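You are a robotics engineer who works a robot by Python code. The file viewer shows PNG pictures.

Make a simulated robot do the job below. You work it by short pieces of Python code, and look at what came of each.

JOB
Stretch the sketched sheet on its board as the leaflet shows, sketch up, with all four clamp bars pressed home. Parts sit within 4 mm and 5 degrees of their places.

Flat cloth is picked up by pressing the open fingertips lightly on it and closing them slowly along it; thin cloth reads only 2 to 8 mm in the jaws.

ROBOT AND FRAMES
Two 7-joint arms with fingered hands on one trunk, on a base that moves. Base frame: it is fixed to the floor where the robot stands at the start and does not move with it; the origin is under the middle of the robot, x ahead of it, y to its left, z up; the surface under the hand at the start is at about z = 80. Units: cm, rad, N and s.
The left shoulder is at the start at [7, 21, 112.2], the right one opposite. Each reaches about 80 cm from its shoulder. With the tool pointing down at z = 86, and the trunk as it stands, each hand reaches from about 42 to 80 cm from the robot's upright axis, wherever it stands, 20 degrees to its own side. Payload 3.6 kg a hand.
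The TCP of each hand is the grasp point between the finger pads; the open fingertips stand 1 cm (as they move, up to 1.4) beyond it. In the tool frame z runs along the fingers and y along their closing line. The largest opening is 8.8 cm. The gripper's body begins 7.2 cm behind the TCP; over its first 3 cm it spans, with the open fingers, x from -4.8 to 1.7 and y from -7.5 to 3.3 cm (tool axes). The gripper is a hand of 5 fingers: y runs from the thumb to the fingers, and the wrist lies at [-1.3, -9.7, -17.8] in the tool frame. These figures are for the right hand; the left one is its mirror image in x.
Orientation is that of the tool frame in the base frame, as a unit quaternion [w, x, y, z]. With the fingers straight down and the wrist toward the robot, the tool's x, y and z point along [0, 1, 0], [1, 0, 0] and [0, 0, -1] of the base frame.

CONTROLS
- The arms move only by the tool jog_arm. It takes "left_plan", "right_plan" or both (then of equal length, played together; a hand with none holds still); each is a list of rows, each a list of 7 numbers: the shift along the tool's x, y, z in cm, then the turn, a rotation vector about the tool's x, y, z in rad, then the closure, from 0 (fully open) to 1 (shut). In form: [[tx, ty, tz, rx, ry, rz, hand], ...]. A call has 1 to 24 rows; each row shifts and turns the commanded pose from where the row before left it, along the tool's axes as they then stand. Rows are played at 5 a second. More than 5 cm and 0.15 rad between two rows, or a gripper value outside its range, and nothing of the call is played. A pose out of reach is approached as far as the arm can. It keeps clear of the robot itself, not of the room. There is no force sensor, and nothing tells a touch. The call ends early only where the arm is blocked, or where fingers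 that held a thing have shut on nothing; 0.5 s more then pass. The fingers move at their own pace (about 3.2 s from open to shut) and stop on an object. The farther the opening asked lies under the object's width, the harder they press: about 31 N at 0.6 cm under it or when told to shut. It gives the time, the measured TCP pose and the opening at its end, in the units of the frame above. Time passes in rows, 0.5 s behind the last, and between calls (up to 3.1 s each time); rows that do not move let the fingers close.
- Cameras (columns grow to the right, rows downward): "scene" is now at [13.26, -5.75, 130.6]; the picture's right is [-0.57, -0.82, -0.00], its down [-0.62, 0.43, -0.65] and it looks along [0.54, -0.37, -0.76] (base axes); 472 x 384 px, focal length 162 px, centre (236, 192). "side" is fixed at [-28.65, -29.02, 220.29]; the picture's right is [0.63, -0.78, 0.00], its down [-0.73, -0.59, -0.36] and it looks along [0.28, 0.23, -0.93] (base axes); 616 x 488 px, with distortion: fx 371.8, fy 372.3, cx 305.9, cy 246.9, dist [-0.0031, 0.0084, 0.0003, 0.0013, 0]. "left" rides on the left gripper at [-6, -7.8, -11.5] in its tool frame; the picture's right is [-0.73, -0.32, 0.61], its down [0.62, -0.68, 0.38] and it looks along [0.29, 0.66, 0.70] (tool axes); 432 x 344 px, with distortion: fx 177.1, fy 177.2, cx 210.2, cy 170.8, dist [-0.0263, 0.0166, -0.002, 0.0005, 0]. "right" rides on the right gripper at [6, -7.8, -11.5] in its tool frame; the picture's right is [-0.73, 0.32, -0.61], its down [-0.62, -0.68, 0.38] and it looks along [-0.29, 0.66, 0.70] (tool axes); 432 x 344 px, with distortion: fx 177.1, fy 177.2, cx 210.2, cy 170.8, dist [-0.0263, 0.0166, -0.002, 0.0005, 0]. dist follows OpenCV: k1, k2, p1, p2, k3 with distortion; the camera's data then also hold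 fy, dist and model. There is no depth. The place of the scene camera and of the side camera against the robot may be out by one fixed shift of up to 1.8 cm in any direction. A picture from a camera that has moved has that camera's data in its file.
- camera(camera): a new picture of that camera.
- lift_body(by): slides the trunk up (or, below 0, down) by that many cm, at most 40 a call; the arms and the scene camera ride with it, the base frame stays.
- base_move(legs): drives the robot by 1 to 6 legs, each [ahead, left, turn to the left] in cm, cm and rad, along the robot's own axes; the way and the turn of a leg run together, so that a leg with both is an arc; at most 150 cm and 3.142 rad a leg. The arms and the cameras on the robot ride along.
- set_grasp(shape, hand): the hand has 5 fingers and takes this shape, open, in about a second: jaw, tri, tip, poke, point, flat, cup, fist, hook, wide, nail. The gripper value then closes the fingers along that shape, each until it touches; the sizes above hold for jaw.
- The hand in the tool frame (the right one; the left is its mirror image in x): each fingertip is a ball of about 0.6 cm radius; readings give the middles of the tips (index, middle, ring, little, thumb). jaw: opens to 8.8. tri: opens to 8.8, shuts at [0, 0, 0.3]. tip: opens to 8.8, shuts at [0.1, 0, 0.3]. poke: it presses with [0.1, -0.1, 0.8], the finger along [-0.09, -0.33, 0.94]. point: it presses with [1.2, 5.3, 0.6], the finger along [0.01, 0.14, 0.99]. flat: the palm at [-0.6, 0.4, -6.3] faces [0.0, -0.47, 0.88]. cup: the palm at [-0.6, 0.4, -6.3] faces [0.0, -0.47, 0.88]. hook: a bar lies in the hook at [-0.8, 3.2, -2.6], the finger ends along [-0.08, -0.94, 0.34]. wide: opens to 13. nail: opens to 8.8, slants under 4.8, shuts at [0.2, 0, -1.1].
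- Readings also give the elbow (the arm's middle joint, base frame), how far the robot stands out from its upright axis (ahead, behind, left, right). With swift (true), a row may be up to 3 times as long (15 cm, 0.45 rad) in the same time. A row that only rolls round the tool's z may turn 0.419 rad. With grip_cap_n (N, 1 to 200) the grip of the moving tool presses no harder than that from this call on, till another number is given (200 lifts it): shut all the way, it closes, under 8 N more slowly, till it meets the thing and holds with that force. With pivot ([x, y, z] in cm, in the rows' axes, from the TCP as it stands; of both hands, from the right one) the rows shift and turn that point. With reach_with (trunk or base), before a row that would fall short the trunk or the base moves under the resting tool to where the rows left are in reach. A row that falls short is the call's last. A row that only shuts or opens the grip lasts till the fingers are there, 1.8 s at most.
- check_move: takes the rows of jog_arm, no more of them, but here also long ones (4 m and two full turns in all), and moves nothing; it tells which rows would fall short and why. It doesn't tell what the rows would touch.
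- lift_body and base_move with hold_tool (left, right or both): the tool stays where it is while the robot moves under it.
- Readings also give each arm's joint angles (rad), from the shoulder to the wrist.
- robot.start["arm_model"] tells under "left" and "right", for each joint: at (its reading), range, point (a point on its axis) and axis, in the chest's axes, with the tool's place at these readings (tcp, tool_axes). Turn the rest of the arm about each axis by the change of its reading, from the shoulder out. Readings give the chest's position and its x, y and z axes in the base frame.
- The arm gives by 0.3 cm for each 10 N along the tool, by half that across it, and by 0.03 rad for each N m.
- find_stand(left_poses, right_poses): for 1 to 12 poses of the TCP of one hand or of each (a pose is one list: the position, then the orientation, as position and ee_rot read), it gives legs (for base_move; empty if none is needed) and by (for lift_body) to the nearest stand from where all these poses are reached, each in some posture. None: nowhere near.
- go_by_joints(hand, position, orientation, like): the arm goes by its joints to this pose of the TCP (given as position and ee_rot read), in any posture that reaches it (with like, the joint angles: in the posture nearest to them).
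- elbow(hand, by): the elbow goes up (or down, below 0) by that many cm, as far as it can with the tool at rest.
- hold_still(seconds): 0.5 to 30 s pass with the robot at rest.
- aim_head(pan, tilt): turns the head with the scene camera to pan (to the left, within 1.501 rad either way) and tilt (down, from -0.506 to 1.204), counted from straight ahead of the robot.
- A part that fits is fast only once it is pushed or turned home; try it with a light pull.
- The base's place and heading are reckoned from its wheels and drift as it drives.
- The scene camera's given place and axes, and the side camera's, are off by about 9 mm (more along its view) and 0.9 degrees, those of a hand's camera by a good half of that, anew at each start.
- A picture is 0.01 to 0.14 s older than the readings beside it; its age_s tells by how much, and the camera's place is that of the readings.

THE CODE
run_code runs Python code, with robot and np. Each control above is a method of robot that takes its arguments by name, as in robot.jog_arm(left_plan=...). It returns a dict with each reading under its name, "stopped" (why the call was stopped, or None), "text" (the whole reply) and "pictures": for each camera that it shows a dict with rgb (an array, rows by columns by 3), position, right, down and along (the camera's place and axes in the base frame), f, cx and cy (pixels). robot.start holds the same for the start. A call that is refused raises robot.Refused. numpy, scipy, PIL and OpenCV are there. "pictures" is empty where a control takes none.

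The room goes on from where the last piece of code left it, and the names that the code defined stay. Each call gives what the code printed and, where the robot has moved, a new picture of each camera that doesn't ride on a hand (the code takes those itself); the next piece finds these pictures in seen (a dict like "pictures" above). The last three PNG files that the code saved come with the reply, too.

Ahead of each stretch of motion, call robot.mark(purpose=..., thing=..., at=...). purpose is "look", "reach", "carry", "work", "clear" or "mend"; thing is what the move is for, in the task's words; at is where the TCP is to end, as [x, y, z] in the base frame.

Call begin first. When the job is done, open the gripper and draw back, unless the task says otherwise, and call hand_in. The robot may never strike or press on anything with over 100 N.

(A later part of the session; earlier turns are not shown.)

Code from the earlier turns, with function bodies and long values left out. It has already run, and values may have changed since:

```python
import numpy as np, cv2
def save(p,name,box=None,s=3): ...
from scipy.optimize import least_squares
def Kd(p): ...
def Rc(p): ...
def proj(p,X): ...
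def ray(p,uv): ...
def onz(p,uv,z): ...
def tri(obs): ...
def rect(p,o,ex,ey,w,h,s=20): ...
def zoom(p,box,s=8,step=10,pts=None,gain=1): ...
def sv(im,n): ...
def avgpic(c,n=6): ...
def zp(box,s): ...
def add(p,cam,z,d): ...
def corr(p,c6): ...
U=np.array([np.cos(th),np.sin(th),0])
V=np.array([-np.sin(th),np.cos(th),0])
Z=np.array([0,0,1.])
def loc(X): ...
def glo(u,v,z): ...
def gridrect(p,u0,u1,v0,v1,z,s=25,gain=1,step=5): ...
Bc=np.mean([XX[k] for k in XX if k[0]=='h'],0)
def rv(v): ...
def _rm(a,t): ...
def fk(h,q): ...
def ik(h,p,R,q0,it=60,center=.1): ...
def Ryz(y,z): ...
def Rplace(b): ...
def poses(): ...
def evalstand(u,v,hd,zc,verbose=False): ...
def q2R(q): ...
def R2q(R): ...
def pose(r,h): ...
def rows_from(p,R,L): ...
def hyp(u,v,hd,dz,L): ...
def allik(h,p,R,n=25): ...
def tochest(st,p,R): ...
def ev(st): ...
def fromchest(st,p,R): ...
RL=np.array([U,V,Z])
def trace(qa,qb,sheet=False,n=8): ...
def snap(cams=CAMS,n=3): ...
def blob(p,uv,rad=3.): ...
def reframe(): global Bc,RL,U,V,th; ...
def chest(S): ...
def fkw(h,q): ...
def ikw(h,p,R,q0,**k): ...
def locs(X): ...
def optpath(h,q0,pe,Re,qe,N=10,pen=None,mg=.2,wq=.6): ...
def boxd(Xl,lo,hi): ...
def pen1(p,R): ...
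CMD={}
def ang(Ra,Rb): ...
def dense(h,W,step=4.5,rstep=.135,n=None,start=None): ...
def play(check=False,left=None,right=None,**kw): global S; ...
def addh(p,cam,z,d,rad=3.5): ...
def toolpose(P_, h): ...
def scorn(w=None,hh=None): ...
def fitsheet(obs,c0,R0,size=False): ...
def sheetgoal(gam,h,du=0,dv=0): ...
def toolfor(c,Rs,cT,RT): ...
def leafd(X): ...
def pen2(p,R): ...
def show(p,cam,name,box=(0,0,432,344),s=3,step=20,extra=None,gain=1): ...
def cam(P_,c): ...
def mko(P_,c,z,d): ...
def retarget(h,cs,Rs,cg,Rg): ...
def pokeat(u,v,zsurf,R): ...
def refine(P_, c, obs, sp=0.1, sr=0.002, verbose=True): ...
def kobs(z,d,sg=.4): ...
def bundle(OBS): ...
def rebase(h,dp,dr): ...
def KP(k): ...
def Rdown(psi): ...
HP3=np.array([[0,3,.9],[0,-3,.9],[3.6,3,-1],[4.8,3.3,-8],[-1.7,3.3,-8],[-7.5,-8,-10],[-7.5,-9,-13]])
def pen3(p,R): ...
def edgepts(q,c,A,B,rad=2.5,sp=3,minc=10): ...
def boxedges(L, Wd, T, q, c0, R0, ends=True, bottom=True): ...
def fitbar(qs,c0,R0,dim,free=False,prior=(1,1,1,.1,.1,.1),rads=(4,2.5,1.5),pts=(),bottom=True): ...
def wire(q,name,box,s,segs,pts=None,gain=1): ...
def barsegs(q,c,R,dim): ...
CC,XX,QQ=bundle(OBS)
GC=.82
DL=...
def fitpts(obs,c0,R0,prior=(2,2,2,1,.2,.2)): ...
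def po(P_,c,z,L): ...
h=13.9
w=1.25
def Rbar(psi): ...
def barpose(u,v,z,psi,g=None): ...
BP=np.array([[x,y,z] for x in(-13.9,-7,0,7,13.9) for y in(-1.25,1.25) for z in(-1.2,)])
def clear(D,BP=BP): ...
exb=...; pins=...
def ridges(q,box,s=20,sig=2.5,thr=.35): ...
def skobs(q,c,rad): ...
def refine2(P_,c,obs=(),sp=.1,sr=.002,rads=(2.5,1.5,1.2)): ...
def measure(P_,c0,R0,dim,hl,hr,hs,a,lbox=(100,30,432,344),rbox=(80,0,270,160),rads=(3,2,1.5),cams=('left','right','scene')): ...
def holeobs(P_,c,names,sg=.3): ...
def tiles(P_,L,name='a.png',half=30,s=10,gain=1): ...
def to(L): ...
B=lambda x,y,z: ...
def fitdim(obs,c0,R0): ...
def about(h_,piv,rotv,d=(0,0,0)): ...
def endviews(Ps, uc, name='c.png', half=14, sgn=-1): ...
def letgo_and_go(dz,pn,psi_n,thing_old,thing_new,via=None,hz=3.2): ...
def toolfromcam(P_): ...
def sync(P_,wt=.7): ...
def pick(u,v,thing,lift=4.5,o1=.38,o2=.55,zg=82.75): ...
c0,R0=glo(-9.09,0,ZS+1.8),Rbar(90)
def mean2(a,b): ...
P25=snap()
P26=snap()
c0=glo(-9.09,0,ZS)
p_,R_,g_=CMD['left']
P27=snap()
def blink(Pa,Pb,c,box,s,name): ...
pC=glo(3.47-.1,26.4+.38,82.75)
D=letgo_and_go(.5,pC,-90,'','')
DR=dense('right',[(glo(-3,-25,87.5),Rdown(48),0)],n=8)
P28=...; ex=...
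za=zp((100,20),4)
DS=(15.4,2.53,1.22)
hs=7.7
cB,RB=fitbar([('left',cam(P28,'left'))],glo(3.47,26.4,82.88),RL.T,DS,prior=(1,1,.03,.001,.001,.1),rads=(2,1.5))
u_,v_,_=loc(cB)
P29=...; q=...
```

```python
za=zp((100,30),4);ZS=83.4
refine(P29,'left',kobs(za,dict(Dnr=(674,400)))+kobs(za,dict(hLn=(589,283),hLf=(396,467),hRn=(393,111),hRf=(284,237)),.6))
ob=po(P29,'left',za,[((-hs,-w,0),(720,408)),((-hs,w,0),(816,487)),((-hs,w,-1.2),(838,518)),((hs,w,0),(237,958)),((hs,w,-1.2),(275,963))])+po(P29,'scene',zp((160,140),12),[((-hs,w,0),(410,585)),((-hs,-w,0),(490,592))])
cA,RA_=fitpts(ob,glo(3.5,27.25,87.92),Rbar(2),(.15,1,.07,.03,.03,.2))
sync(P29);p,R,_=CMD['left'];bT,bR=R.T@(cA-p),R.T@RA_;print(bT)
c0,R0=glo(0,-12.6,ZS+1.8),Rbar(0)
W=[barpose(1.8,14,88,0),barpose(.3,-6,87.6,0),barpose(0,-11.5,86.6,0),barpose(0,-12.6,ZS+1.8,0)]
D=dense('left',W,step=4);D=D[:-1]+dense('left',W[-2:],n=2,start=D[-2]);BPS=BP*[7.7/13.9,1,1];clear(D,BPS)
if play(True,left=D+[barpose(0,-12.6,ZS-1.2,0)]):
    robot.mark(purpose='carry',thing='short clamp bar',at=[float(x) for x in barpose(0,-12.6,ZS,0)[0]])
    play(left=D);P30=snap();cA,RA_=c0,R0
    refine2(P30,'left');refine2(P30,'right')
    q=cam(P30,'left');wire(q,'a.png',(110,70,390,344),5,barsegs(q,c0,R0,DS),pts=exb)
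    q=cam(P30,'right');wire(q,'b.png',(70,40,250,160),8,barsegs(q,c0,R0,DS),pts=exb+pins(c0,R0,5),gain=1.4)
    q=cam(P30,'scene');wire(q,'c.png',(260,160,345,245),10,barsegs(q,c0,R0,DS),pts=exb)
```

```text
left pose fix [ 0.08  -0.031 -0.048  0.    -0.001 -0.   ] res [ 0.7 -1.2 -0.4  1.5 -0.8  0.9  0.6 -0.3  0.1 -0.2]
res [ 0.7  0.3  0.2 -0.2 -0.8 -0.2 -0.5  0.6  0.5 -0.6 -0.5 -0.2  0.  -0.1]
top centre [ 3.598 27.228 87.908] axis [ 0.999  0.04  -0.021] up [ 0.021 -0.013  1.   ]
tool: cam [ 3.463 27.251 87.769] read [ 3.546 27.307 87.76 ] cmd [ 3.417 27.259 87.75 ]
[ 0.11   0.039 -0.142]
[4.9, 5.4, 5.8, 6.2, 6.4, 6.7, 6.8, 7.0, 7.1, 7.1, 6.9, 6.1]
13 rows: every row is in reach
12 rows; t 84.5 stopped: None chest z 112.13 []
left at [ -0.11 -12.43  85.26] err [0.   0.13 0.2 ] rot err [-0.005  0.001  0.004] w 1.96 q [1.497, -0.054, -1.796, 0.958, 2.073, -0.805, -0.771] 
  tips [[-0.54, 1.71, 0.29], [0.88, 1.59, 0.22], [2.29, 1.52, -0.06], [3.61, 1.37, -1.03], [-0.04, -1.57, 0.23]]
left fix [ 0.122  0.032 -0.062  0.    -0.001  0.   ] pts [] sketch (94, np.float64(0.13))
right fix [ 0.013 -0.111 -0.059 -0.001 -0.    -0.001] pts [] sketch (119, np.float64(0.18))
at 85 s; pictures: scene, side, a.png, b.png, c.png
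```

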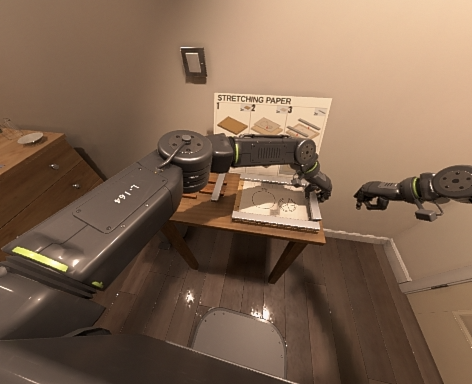

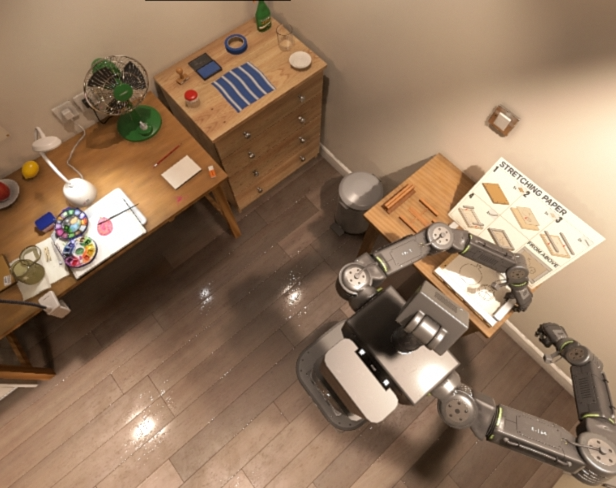

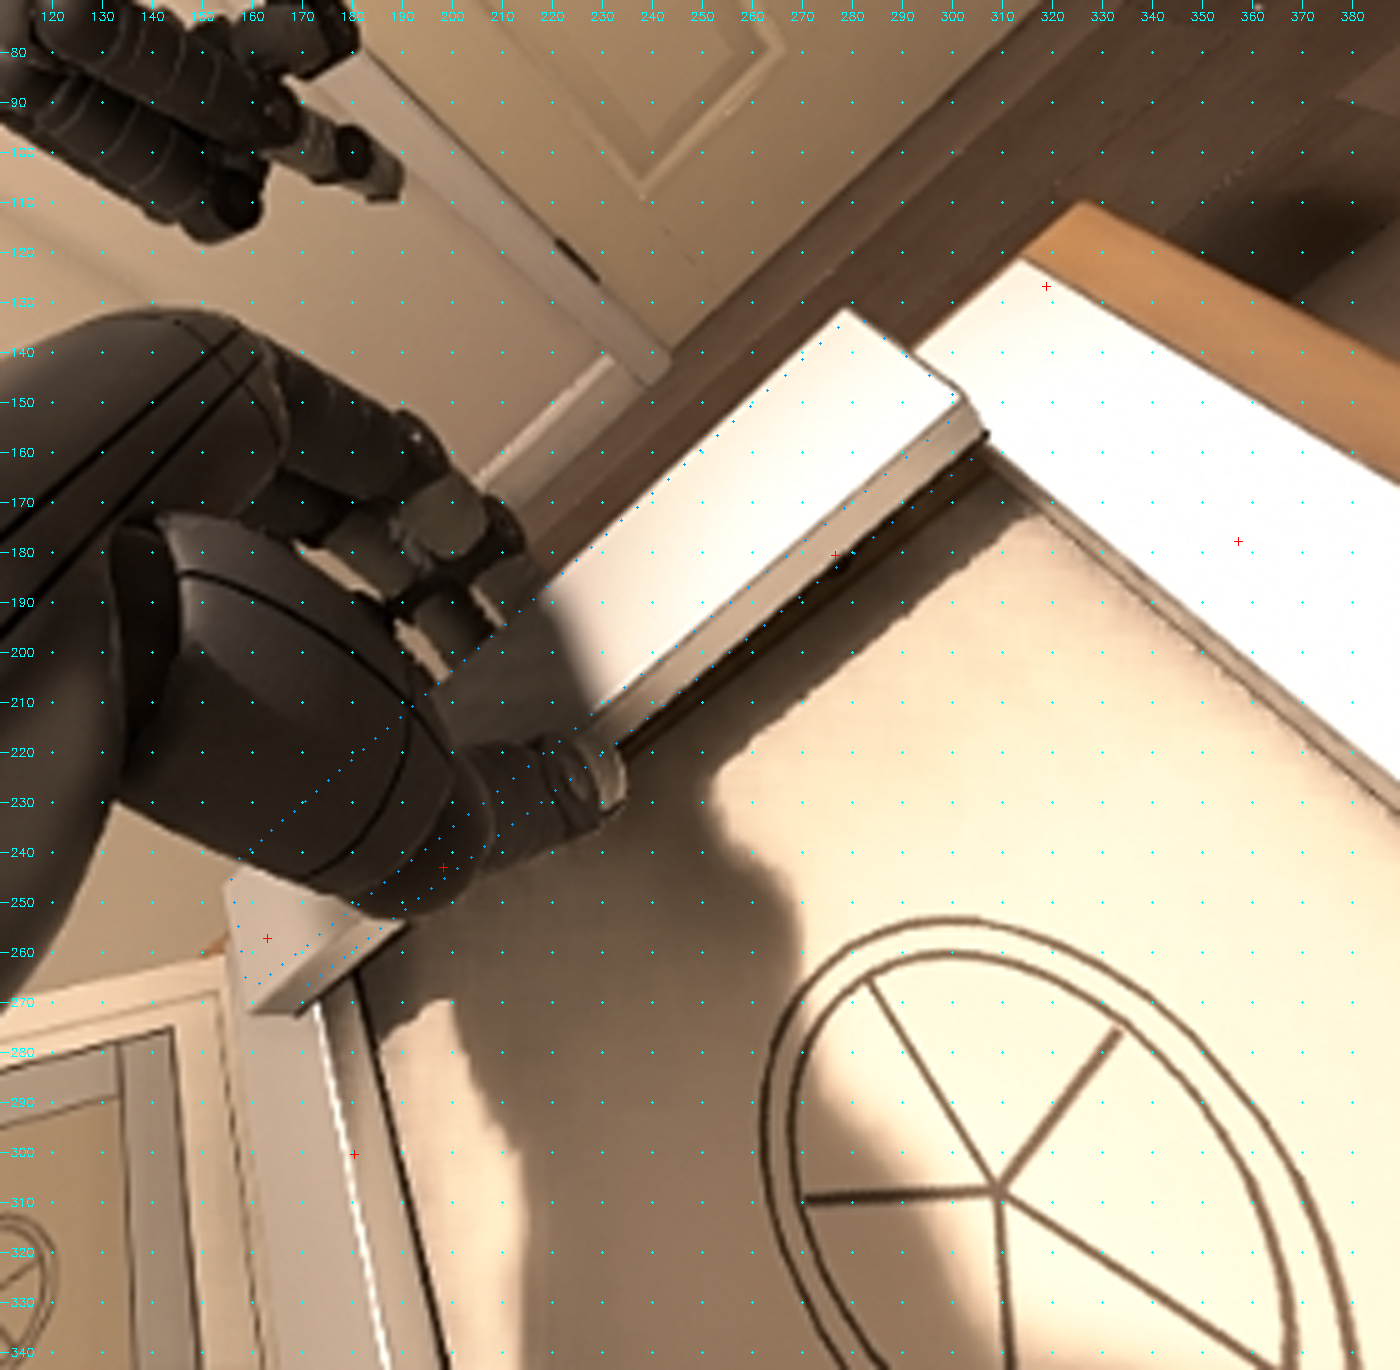

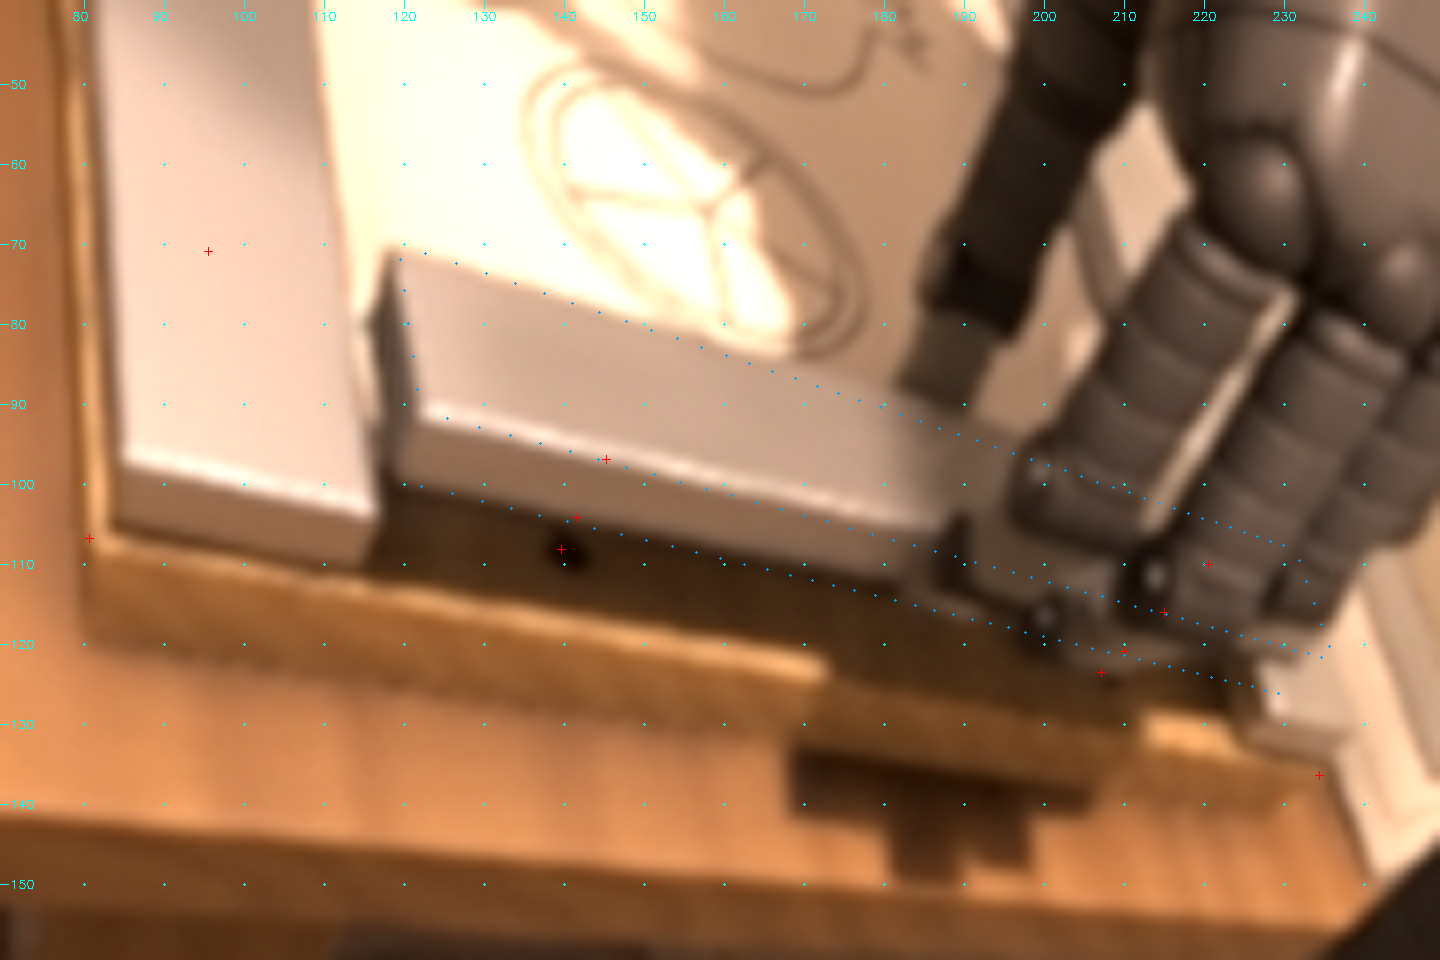

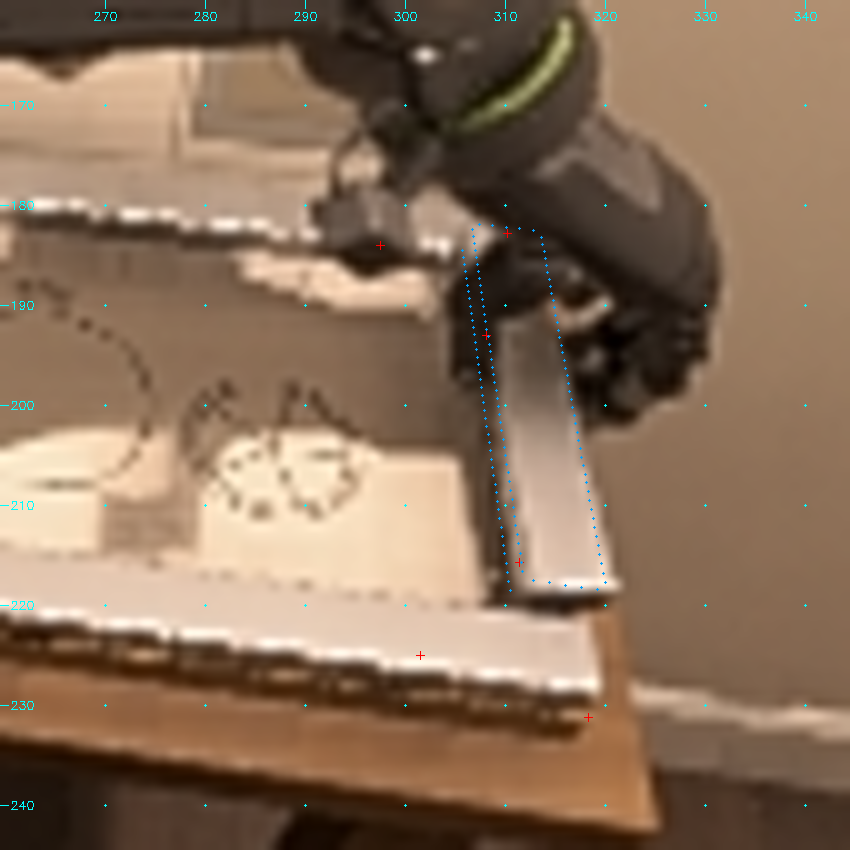

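```python
za=zp((110,70),5);zr=zp((70,40),8);zc=zp((260,160),10)
refine2(P30,'right',holeobs(P30,'right',['hRn'])+holeobs(P28,'right',['hRf']))
refine2(P30,'left',[(glo(-10.34,-13.9,83.42),np.array(za(1019,256)),.6)])
ob=po(P30,'left',za,[((-hs,-w,0),(843,305)),((-hs,w,0),(966,396)),((-hs,w,-1.2),(991,436)),((hs,w,0),(244,1010)),((hs,w,-1.2),(297,1018)),((hs,-w,0),(223,884))])+po(P30,'right',zr,[((-hs,w,0),(391,244)),((-hs,-w,0),(416,412)),((-hs,-w,-1.2),(391,482))])+po(P30,'scene',zc,[((-hs,w,0),(525,580)),((-hs,-w,0),(618,586))])
cA,RA_=fitpts(ob,c0,R0,(2,2,1,.1,.1,.2));print([loc(x).round(2) for x in pins(cA,RA_,5)[1::2]])
h_=h;h=hs;fitdim(ob,cA,RA_);h=h_
c4,R4=fitbar([(c,cam(P30,c)) for c in('left','right')],cA,RA_,DS,rads=(1.5,1.2),pts=ob);print([loc(x).round(2) for x in pins(c4,R4,5)[1::2]])
q=cam(P30,'left');wire(q,'a.png',(110,70,390,344),5,barsegs(q,c4,R4,DS),pts=exb)
q=cam(P30,'right');wire(q,'b.png',(70,40,250,160),8,barsegs(q,c4,R4,DS),pts=exb+pins(c4,R4,5),gain=1.4)
```

```text
right fix [-0.075 -0.158 -0.021 -0.    -0.001 -0.003] pts [-1.9 -0.3 -0.9 -0.9] sketch (120, np.float64(0.19))
left fix [ 0.113  0.026 -0.094 -0.002 -0.002 -0.001] pts [ 1.8 -1.4] sketch (94, np.float64(0.15))
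res [ 1.   0.1  0.2 -0.4 -0.3 -0.2 -0.   0.7  0.  -0.8  0.  -0.   0.1 -0.6  0.7  0.2  0.7  0.5  0.4  0.2 -0.6  0.5]
top centre [ -0.096 -12.451  85.373] axis [0.999 0.033 0.012] up [-0.012 -0.004  1.   ]
[array([ -5.06, -12.6 ,  82.91]), array([  4.93, -12.28,  83.03])]
res [ 0.9 -0.2  0.2 -0.1 -0.2 -0.2 -0.   0.8 -0.1 -0.9  0.1  0.1  0.3 -0.6  0.6  0.3  0.4  0.6  0.3  0.2 -0.5  0.5]
top centre [  0.065 -12.537  85.244] axis [ 1.     0.022 -0.005] up [0.005 0.001 1.   ] [15.71   2.537  1.198]
edges [('l', 0, 14, -0.19), ('l', 1, 5, -0.7), ('l', 2, 20, 0.07), ('l', 3, 5, 0.27), ('l', 4, 21, -0.17), ('r', 0, 22, -0.4), ('r', 1, 5, 0.24), ('r', 2, 25, 0.41), ('r', 3, 23, 0.12)]
top centre [ -0.1   -12.453  85.396] axis [0.999 0.034 0.011] up [-0.011 -0.002  1.   ] dim [15.4   2.53  1.22] sd [0.007 0.005 0.006 0.005 0.001 0.001]
[array([ -5.07, -12.62,  82.94]), array([  4.92, -12.28,  83.05])]
at 85 s; pictures: a.png, b.png
```

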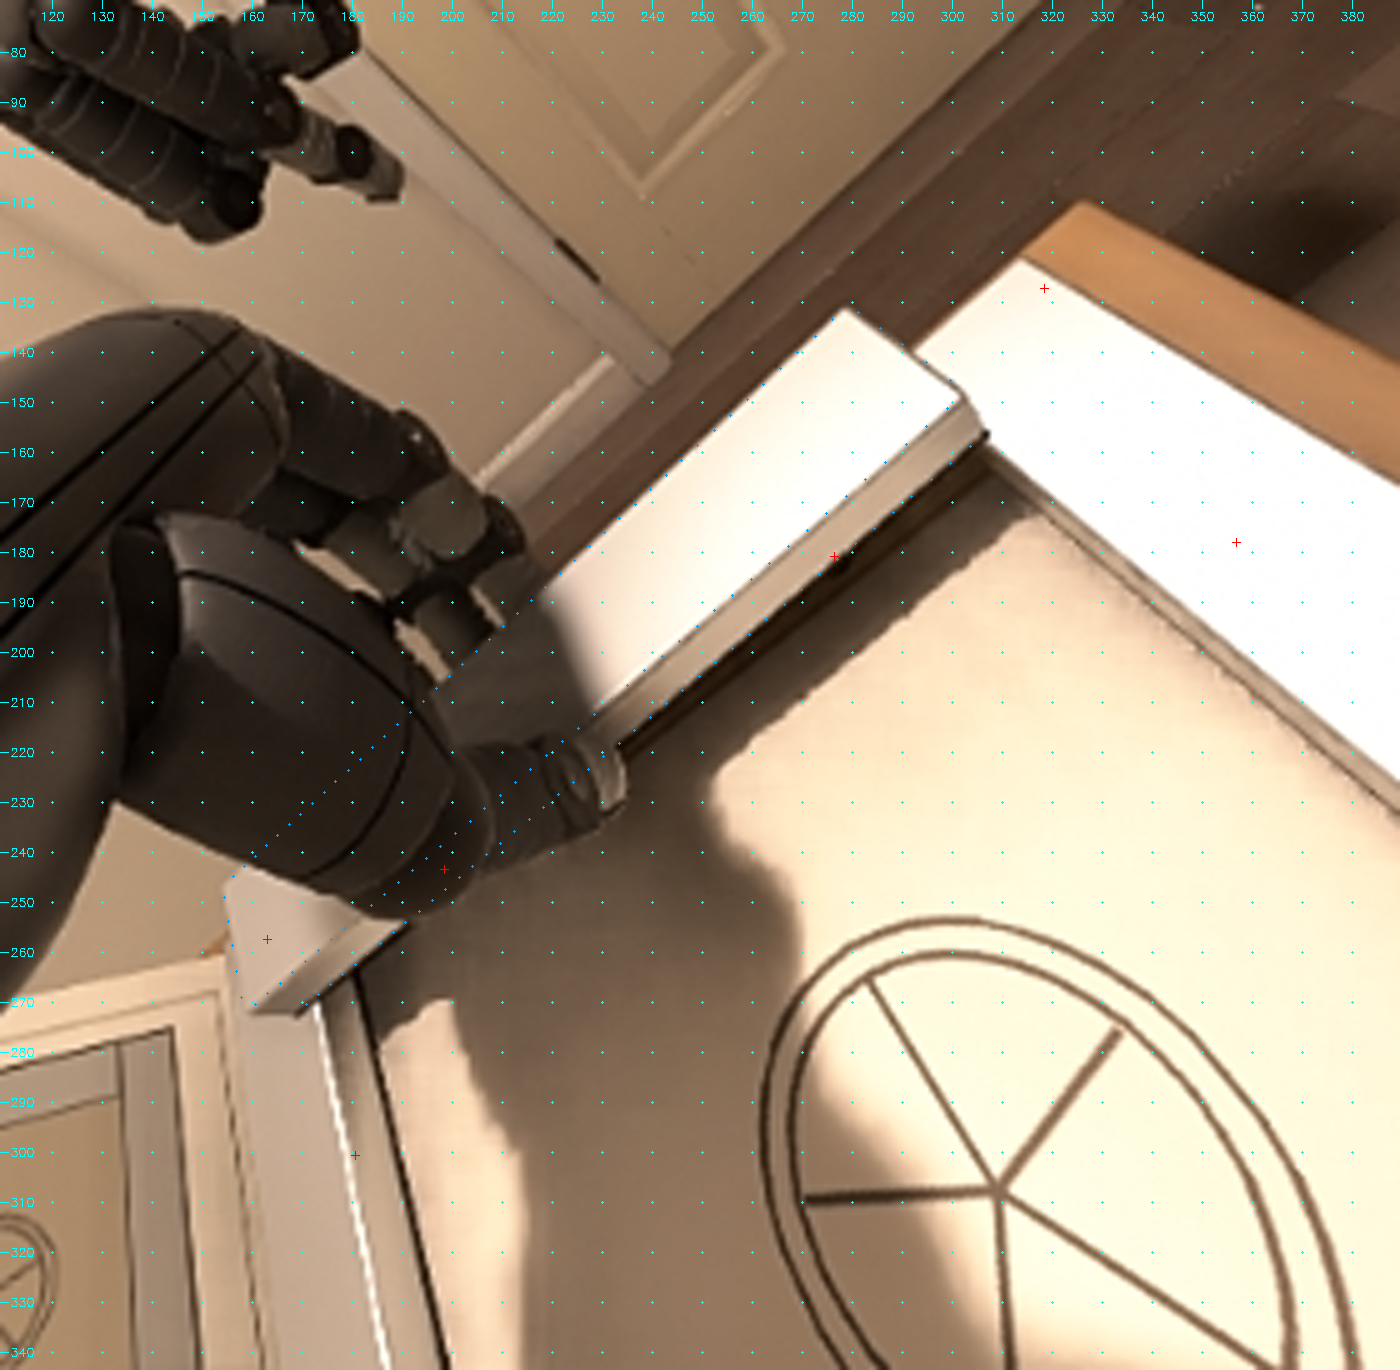

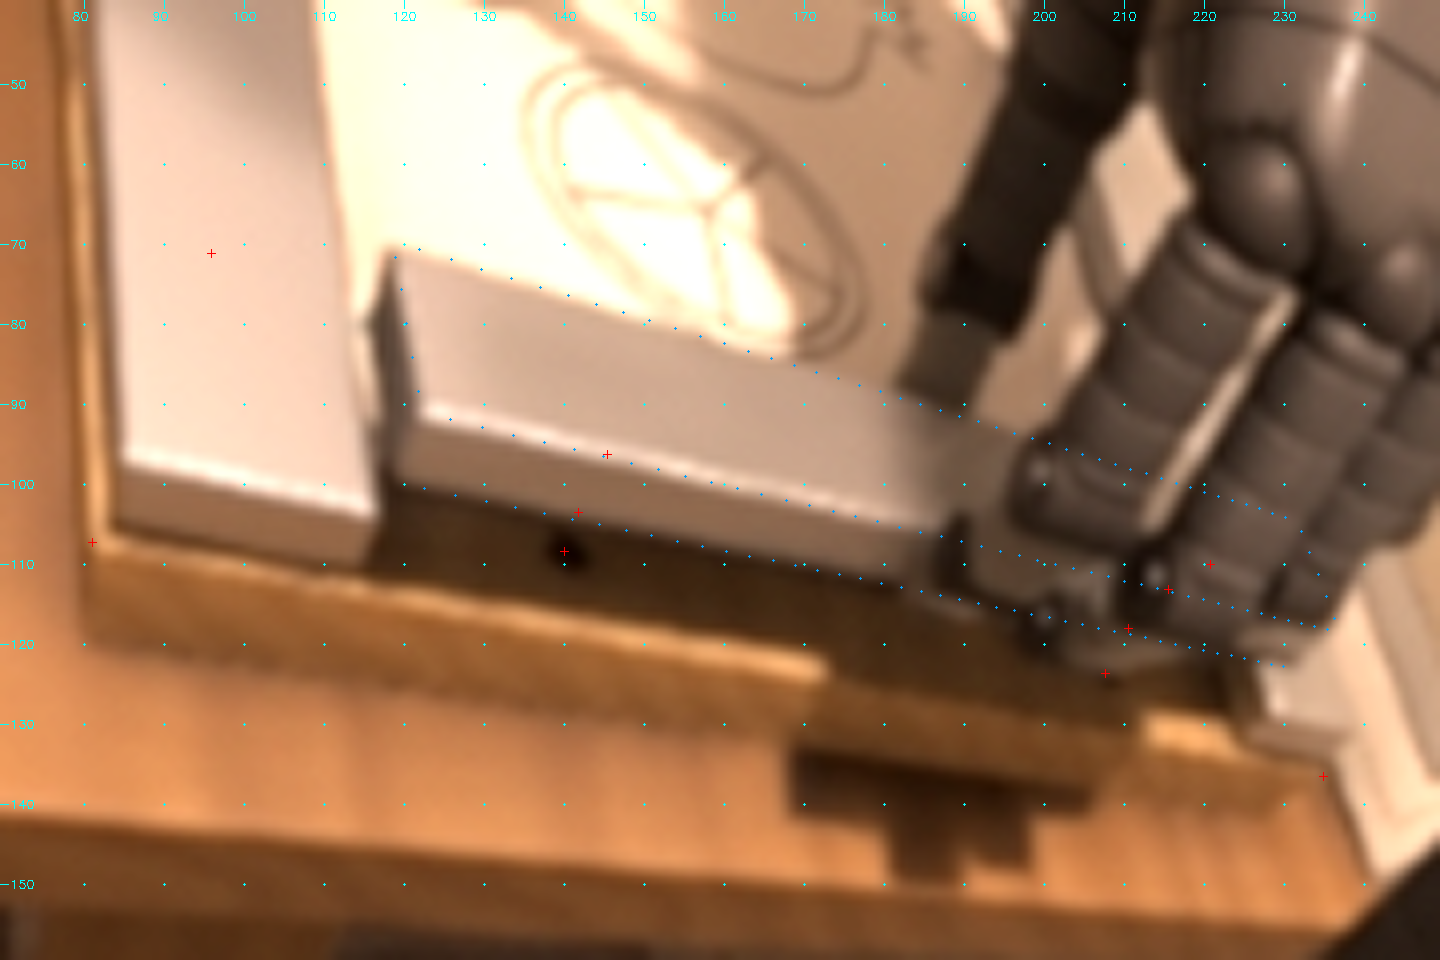

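```python
q=cam(P30,'right')
print('hole',[loc(onz(q,o[1],Bc[2])) for o in holeobs(P30,'right',['hRn'])+holeobs(P28,'right',['hRn','hRf'])])
cN,RN=fitbar([('right',q)],glo(-9.07,0,83.42),Rbar(90),DL,prior=(.3,.3,.01,.001,.001,.003),rads=(1.5,1.2),bottom=False)
ql=cam(P30,'left')
print('near bar inner edge, left cam',[loc(onz(ql,za(*p_),83.42)) for p_ in[(1000,452),(1390,780)]],'outer',[loc(onz(ql,za(*p_),83.42)) for p_ in[(1019,256),(1390,480)]])
print('far bar inner edge',[loc(onz(ql,za(*p_),83.42)) for p_ in[(324,1020),(390,1360)]])
print('sheet edge',[loc(onz(ql,za(*p_),82.2)) for p_ in[(980,487),(640,762)]])
sv(gridrect(cam(P28,'right'),-11,11,-15,2,82.15,45,1.4,1),'a.png')
refine(P28,'right',holeobs(P28,'right',['hRn','hRf'],.1));q=cam(P28,'right');M=skobs(q,'right',2)
s=least_squares(lambda x:((proj(q,M[0]+x[0]*U+x[1]*V)-M[1])*M[2]).sum(1),[0,0],loss='soft_l1',f_scale=.3);print('sketch shift against holes',s.x)
```

```text
hole [array([ -4.926, -12.583,  82.104]), array([ -4.968, -12.688,  82.104]), array([  5.033, -12.63 ,  82.104])]
edges [('r', 0, 19, -0.07), ('r', 1, 8, -0.0), ('r', 2, 18, 0.02)]
top centre [-9.075 -0.016 83.421] axis [-0.002  1.    -0.   ] up [-0.  0.  1.] dim [27.8   2.53  1.22] sd [0.013 0.022 0.01  0.001 0.001 0.001]
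near bar inner edge, left cam [array([ -7.838, -11.49 ,  83.42 ]), array([-7.815, -5.874, 83.42 ])] outer [array([-10.248, -13.908,  83.42 ]), array([-10.276,  -8.214,  83.42 ])]
far bar inner edge [array([  7.815, -10.94 ,  83.42 ]), array([ 7.836, -5.906, 83.42 ])]
sheet edge [array([ -7.432, -11.872,  82.2  ]), array([ -0.007, -11.766,  82.2  ])]
right pose fix [-0.017 -0.106 -0.062  0.001  0.002 -0.003] res [ 0.2 -1.2 -0.2  1.4]
sketch shift against holes [-0.085 -0.043]
at 85 s; pictures: a.png
```

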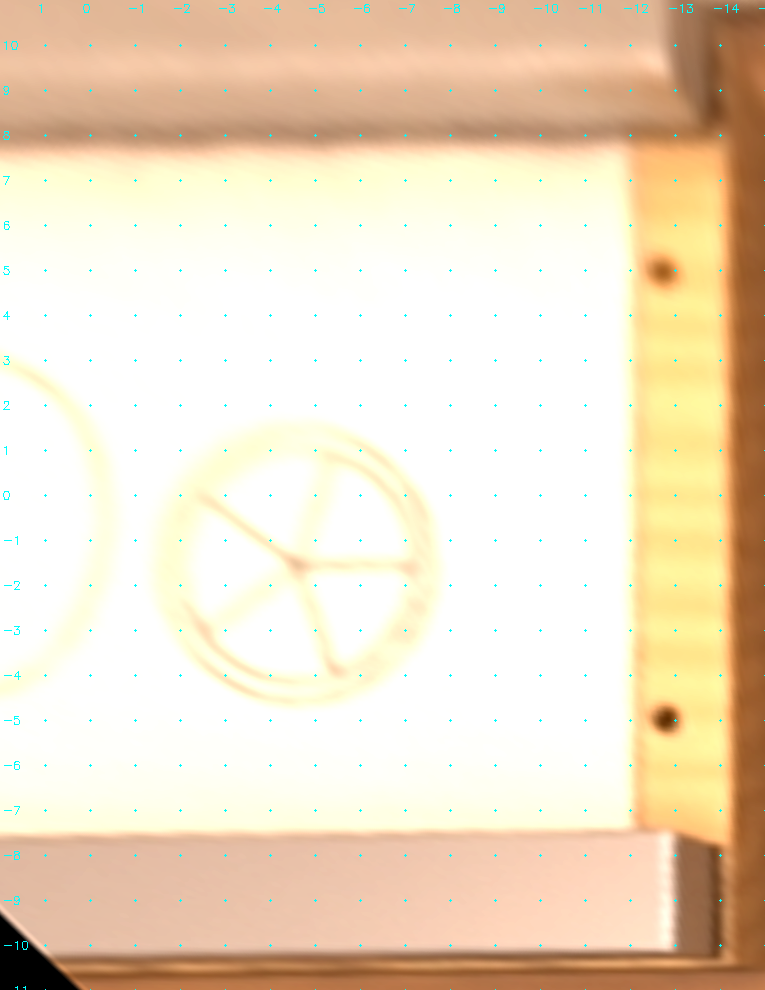

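```python
cm=glo(-.07,-12.47,85.36);Rm=rv(Z*.031)@rv(-V*.008)@Rbar(0)
c0=glo(.02,-12.6,ZS+1.35)
pe,Re=retarget('left',cm,Rm,c0,R0)
play(left=dense('left',[(pe,Re,GC)],n=2));P31=snap();cA,RA_=c0,R0
def meas_r(P_,c0,hole=True):
    refine2(P_,'right',holeobs(P28,'right',['hRn','hRf']));refine2(P_,'left')
    c4,R4=fitbar([(c,cam(P_,c)) for c in('left','right')],c0,R0,DS,rads=(2.5,1.5,1.2));print([loc(x).round(2) for x in pins(c4,R4,5)[1::2]])
    q=cam(P_,'left');wire(q,'a.png',(110,70,390,344),5,barsegs(q,c0,R0,DS),pts=exb)
    q=cam(P_,'right');wire(q,'b.png',(70,40,250,160),8,barsegs(q,c0,R0,DS),pts=exb,gain=1.3);return c4,R4
c4,R4=meas_r(P31,c0)
```

```text
2 rows; t 85.5 stopped: None chest z 112.38 []
left at [ -0.1  -12.64  84.55] err [-0.07  0.05  0.1 ] rot err [-0.005 -0.003 -0.002] w 1.96 q [1.449, -0.073, -1.731, 0.904, 2.028, -0.859, -0.827] 
  tips [[-0.54, 1.71, 0.29], [0.88, 1.59, 0.22], [2.27, 1.58, -0.01], [3.61, 1.37, -1.03], [-0.04, -1.57, 0.23]]
right fix [-0.063 -0.219  0.006  0.    -0.    -0.003] pts [-1.6 -1.5 -1.1 -0.2] sketch (123, np.float64(0.18))
left fix [ 0.066  0.063 -0.109  0.    -0.001 -0.   ] pts [] sketch (91, np.float64(0.12))
edges [('l', 0, 14, 0.01), ('l', 1, 7, -0.06), ('l', 2, 20, 0.15), ('l', 4, 20, -0.2), ('r', 0, 23, -0.29), ('r', 1, 1, 0.98), ('r', 2, 27, 0.27), ('r', 3, 26, 0.04), ('r', 4, 1, -0.0)]
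top centre [  0.05  -12.573  84.825] axis [ 1.    -0.006  0.001] up [-0.001 -0.013  1.   ] dim [15.4   2.53  1.22] sd [0.01  0.006 0.008 0.005 0.002 0.001]
[array([ -4.95, -12.51,  82.42]), array([  5.05, -12.57,  82.43])]
at 85 s; pictures: scene, side, a.png, b.png
```

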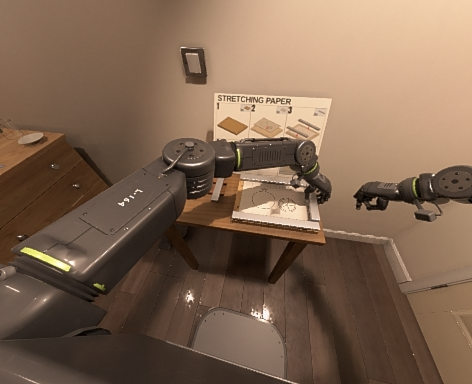

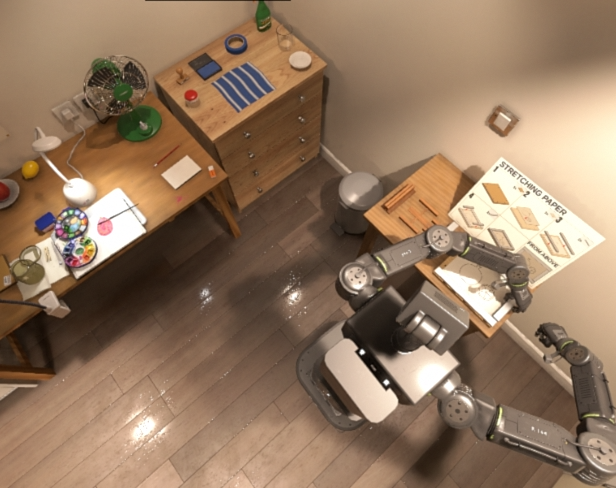

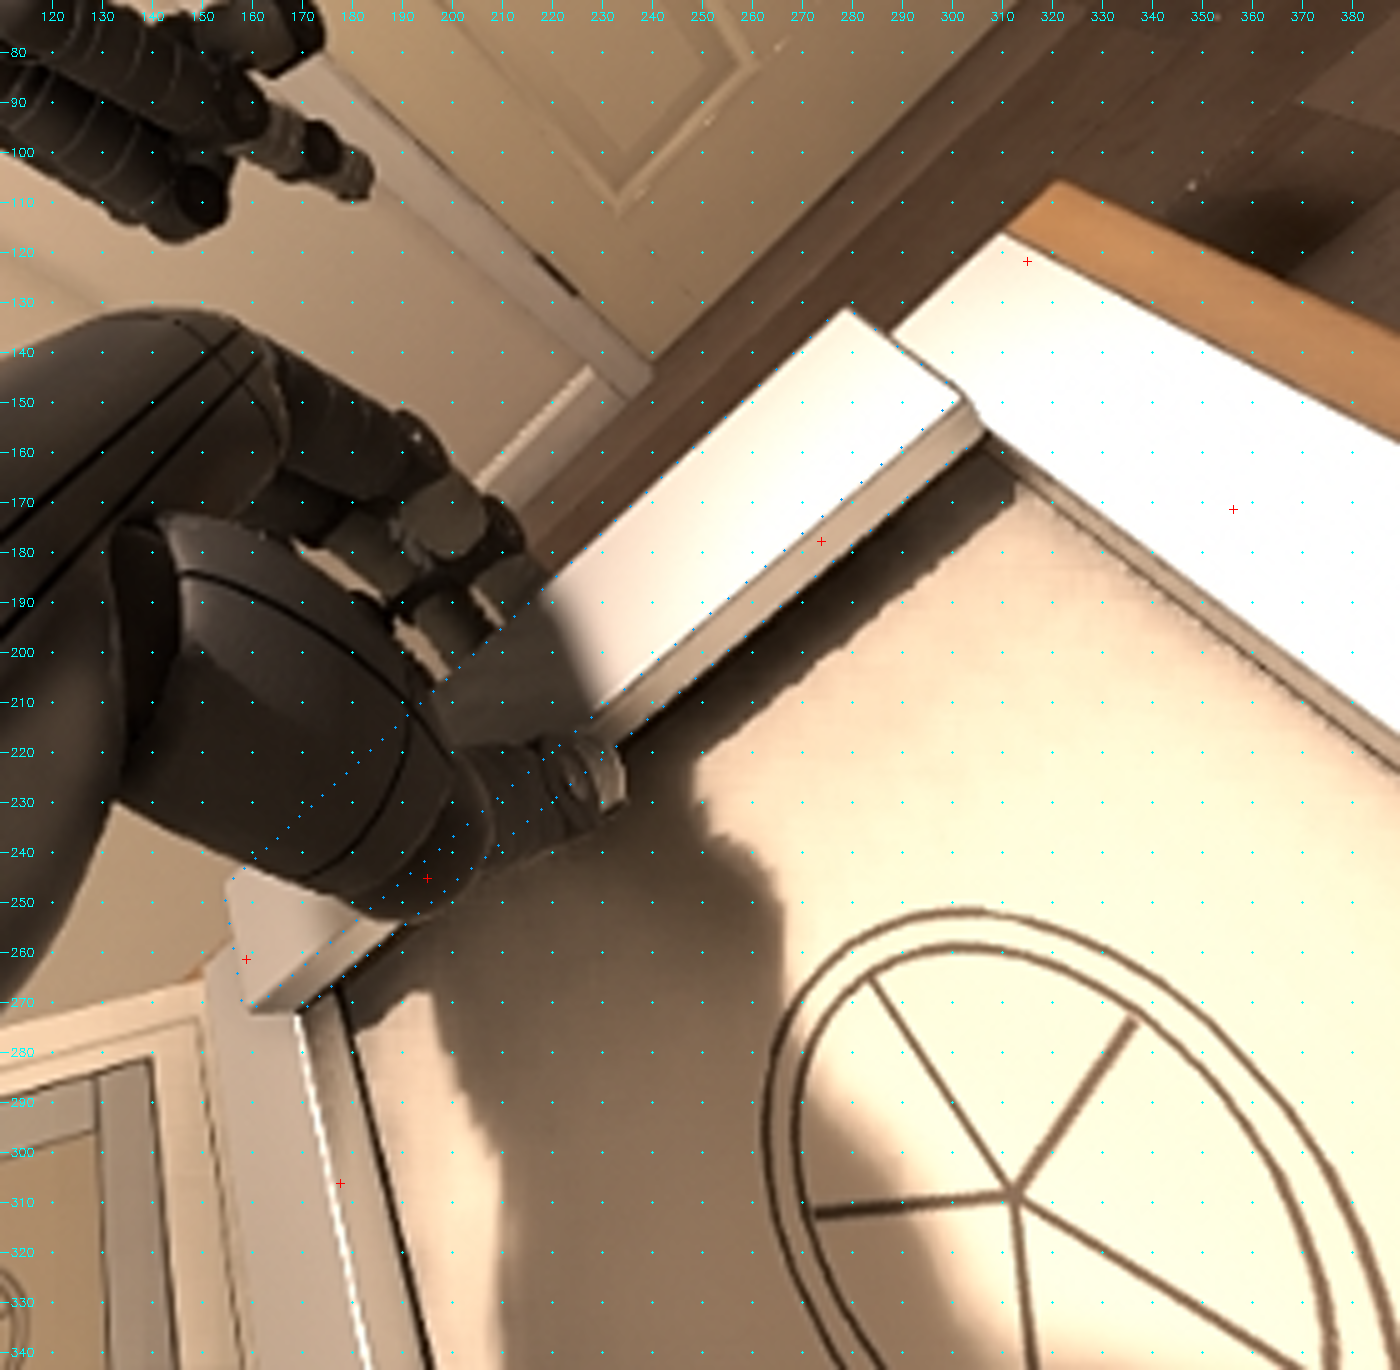

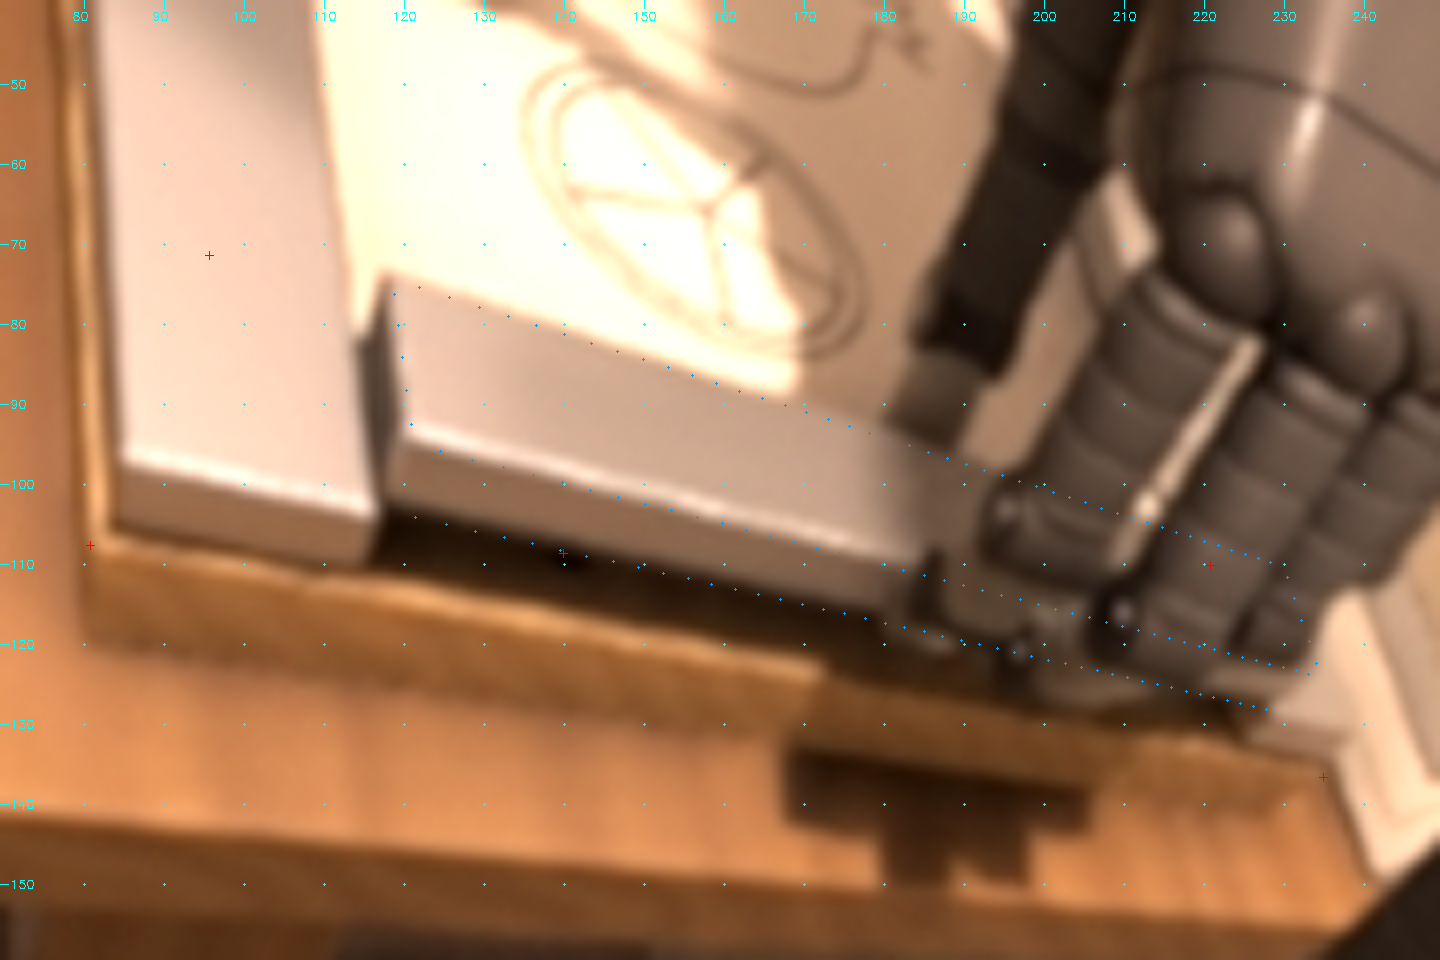

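```python
pc=CMD['left'][0].copy()
D=[about('left',pc,(0,0,.003),(0,-.05,-z)) for z in(.2,.45,.7,.95)]
robot.mark(purpose='work',thing='short clamp bar',at=[float(x) for x in pc-1.4*Z])
play(left=D);P32=snap();c4,R4=meas_r(P32,glo(.02,-12.6,ZS+.45))
```

```text
4 rows; t 86.8 stopped: None chest z 112.21 []
left at [  0.05 -12.68  83.58] err [0.07 0.05 0.08] rot err [-0.003 -0.005 -0.002] w 1.97 q [1.407, -0.08, -1.684, 0.881, 1.965, -0.874, -0.829] 
  tips [[-0.54, 1.71, 0.29], [0.99, 1.57, 0.27], [2.33, 1.5, 0.02], [3.61, 1.37, -1.03], [-0.04, -1.57, 0.23]]
right fix [-0.055 -0.197 -0.011  0.    -0.    -0.003] pts [-1.3 -1.3 -1.1 -0. ] sketch (116, np.float64(0.16))
left fix [-0.11   0.016  0.006  0.     0.    -0.   ] pts [] sketch (17, np.float64(0.24))
edges [('l', 1, 3, -0.74), ('l', 2, 7, 0.04), ('l', 3, 1, 0.06), ('l', 4, 22, -0.05), ('r', 0, 25, -0.02), ('r', 1, 5, 0.14), ('r', 2, 11, -0.23), ('r', 3, 24, 0.05), ('r', 4, 1, 0.32)]
top centre [  0.065 -12.53   83.695] axis [1.    0.018 0.013] up [-0.012 -0.039  0.999] dim [15.4   2.53  1.22] sd [0.017 0.007 0.009 0.008 0.002 0.001]
[array([ -4.9 , -12.52,  81.23]), array([  5.09, -12.35,  81.36])]
at 87 s; pictures: scene, side, a.png, b.png
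```

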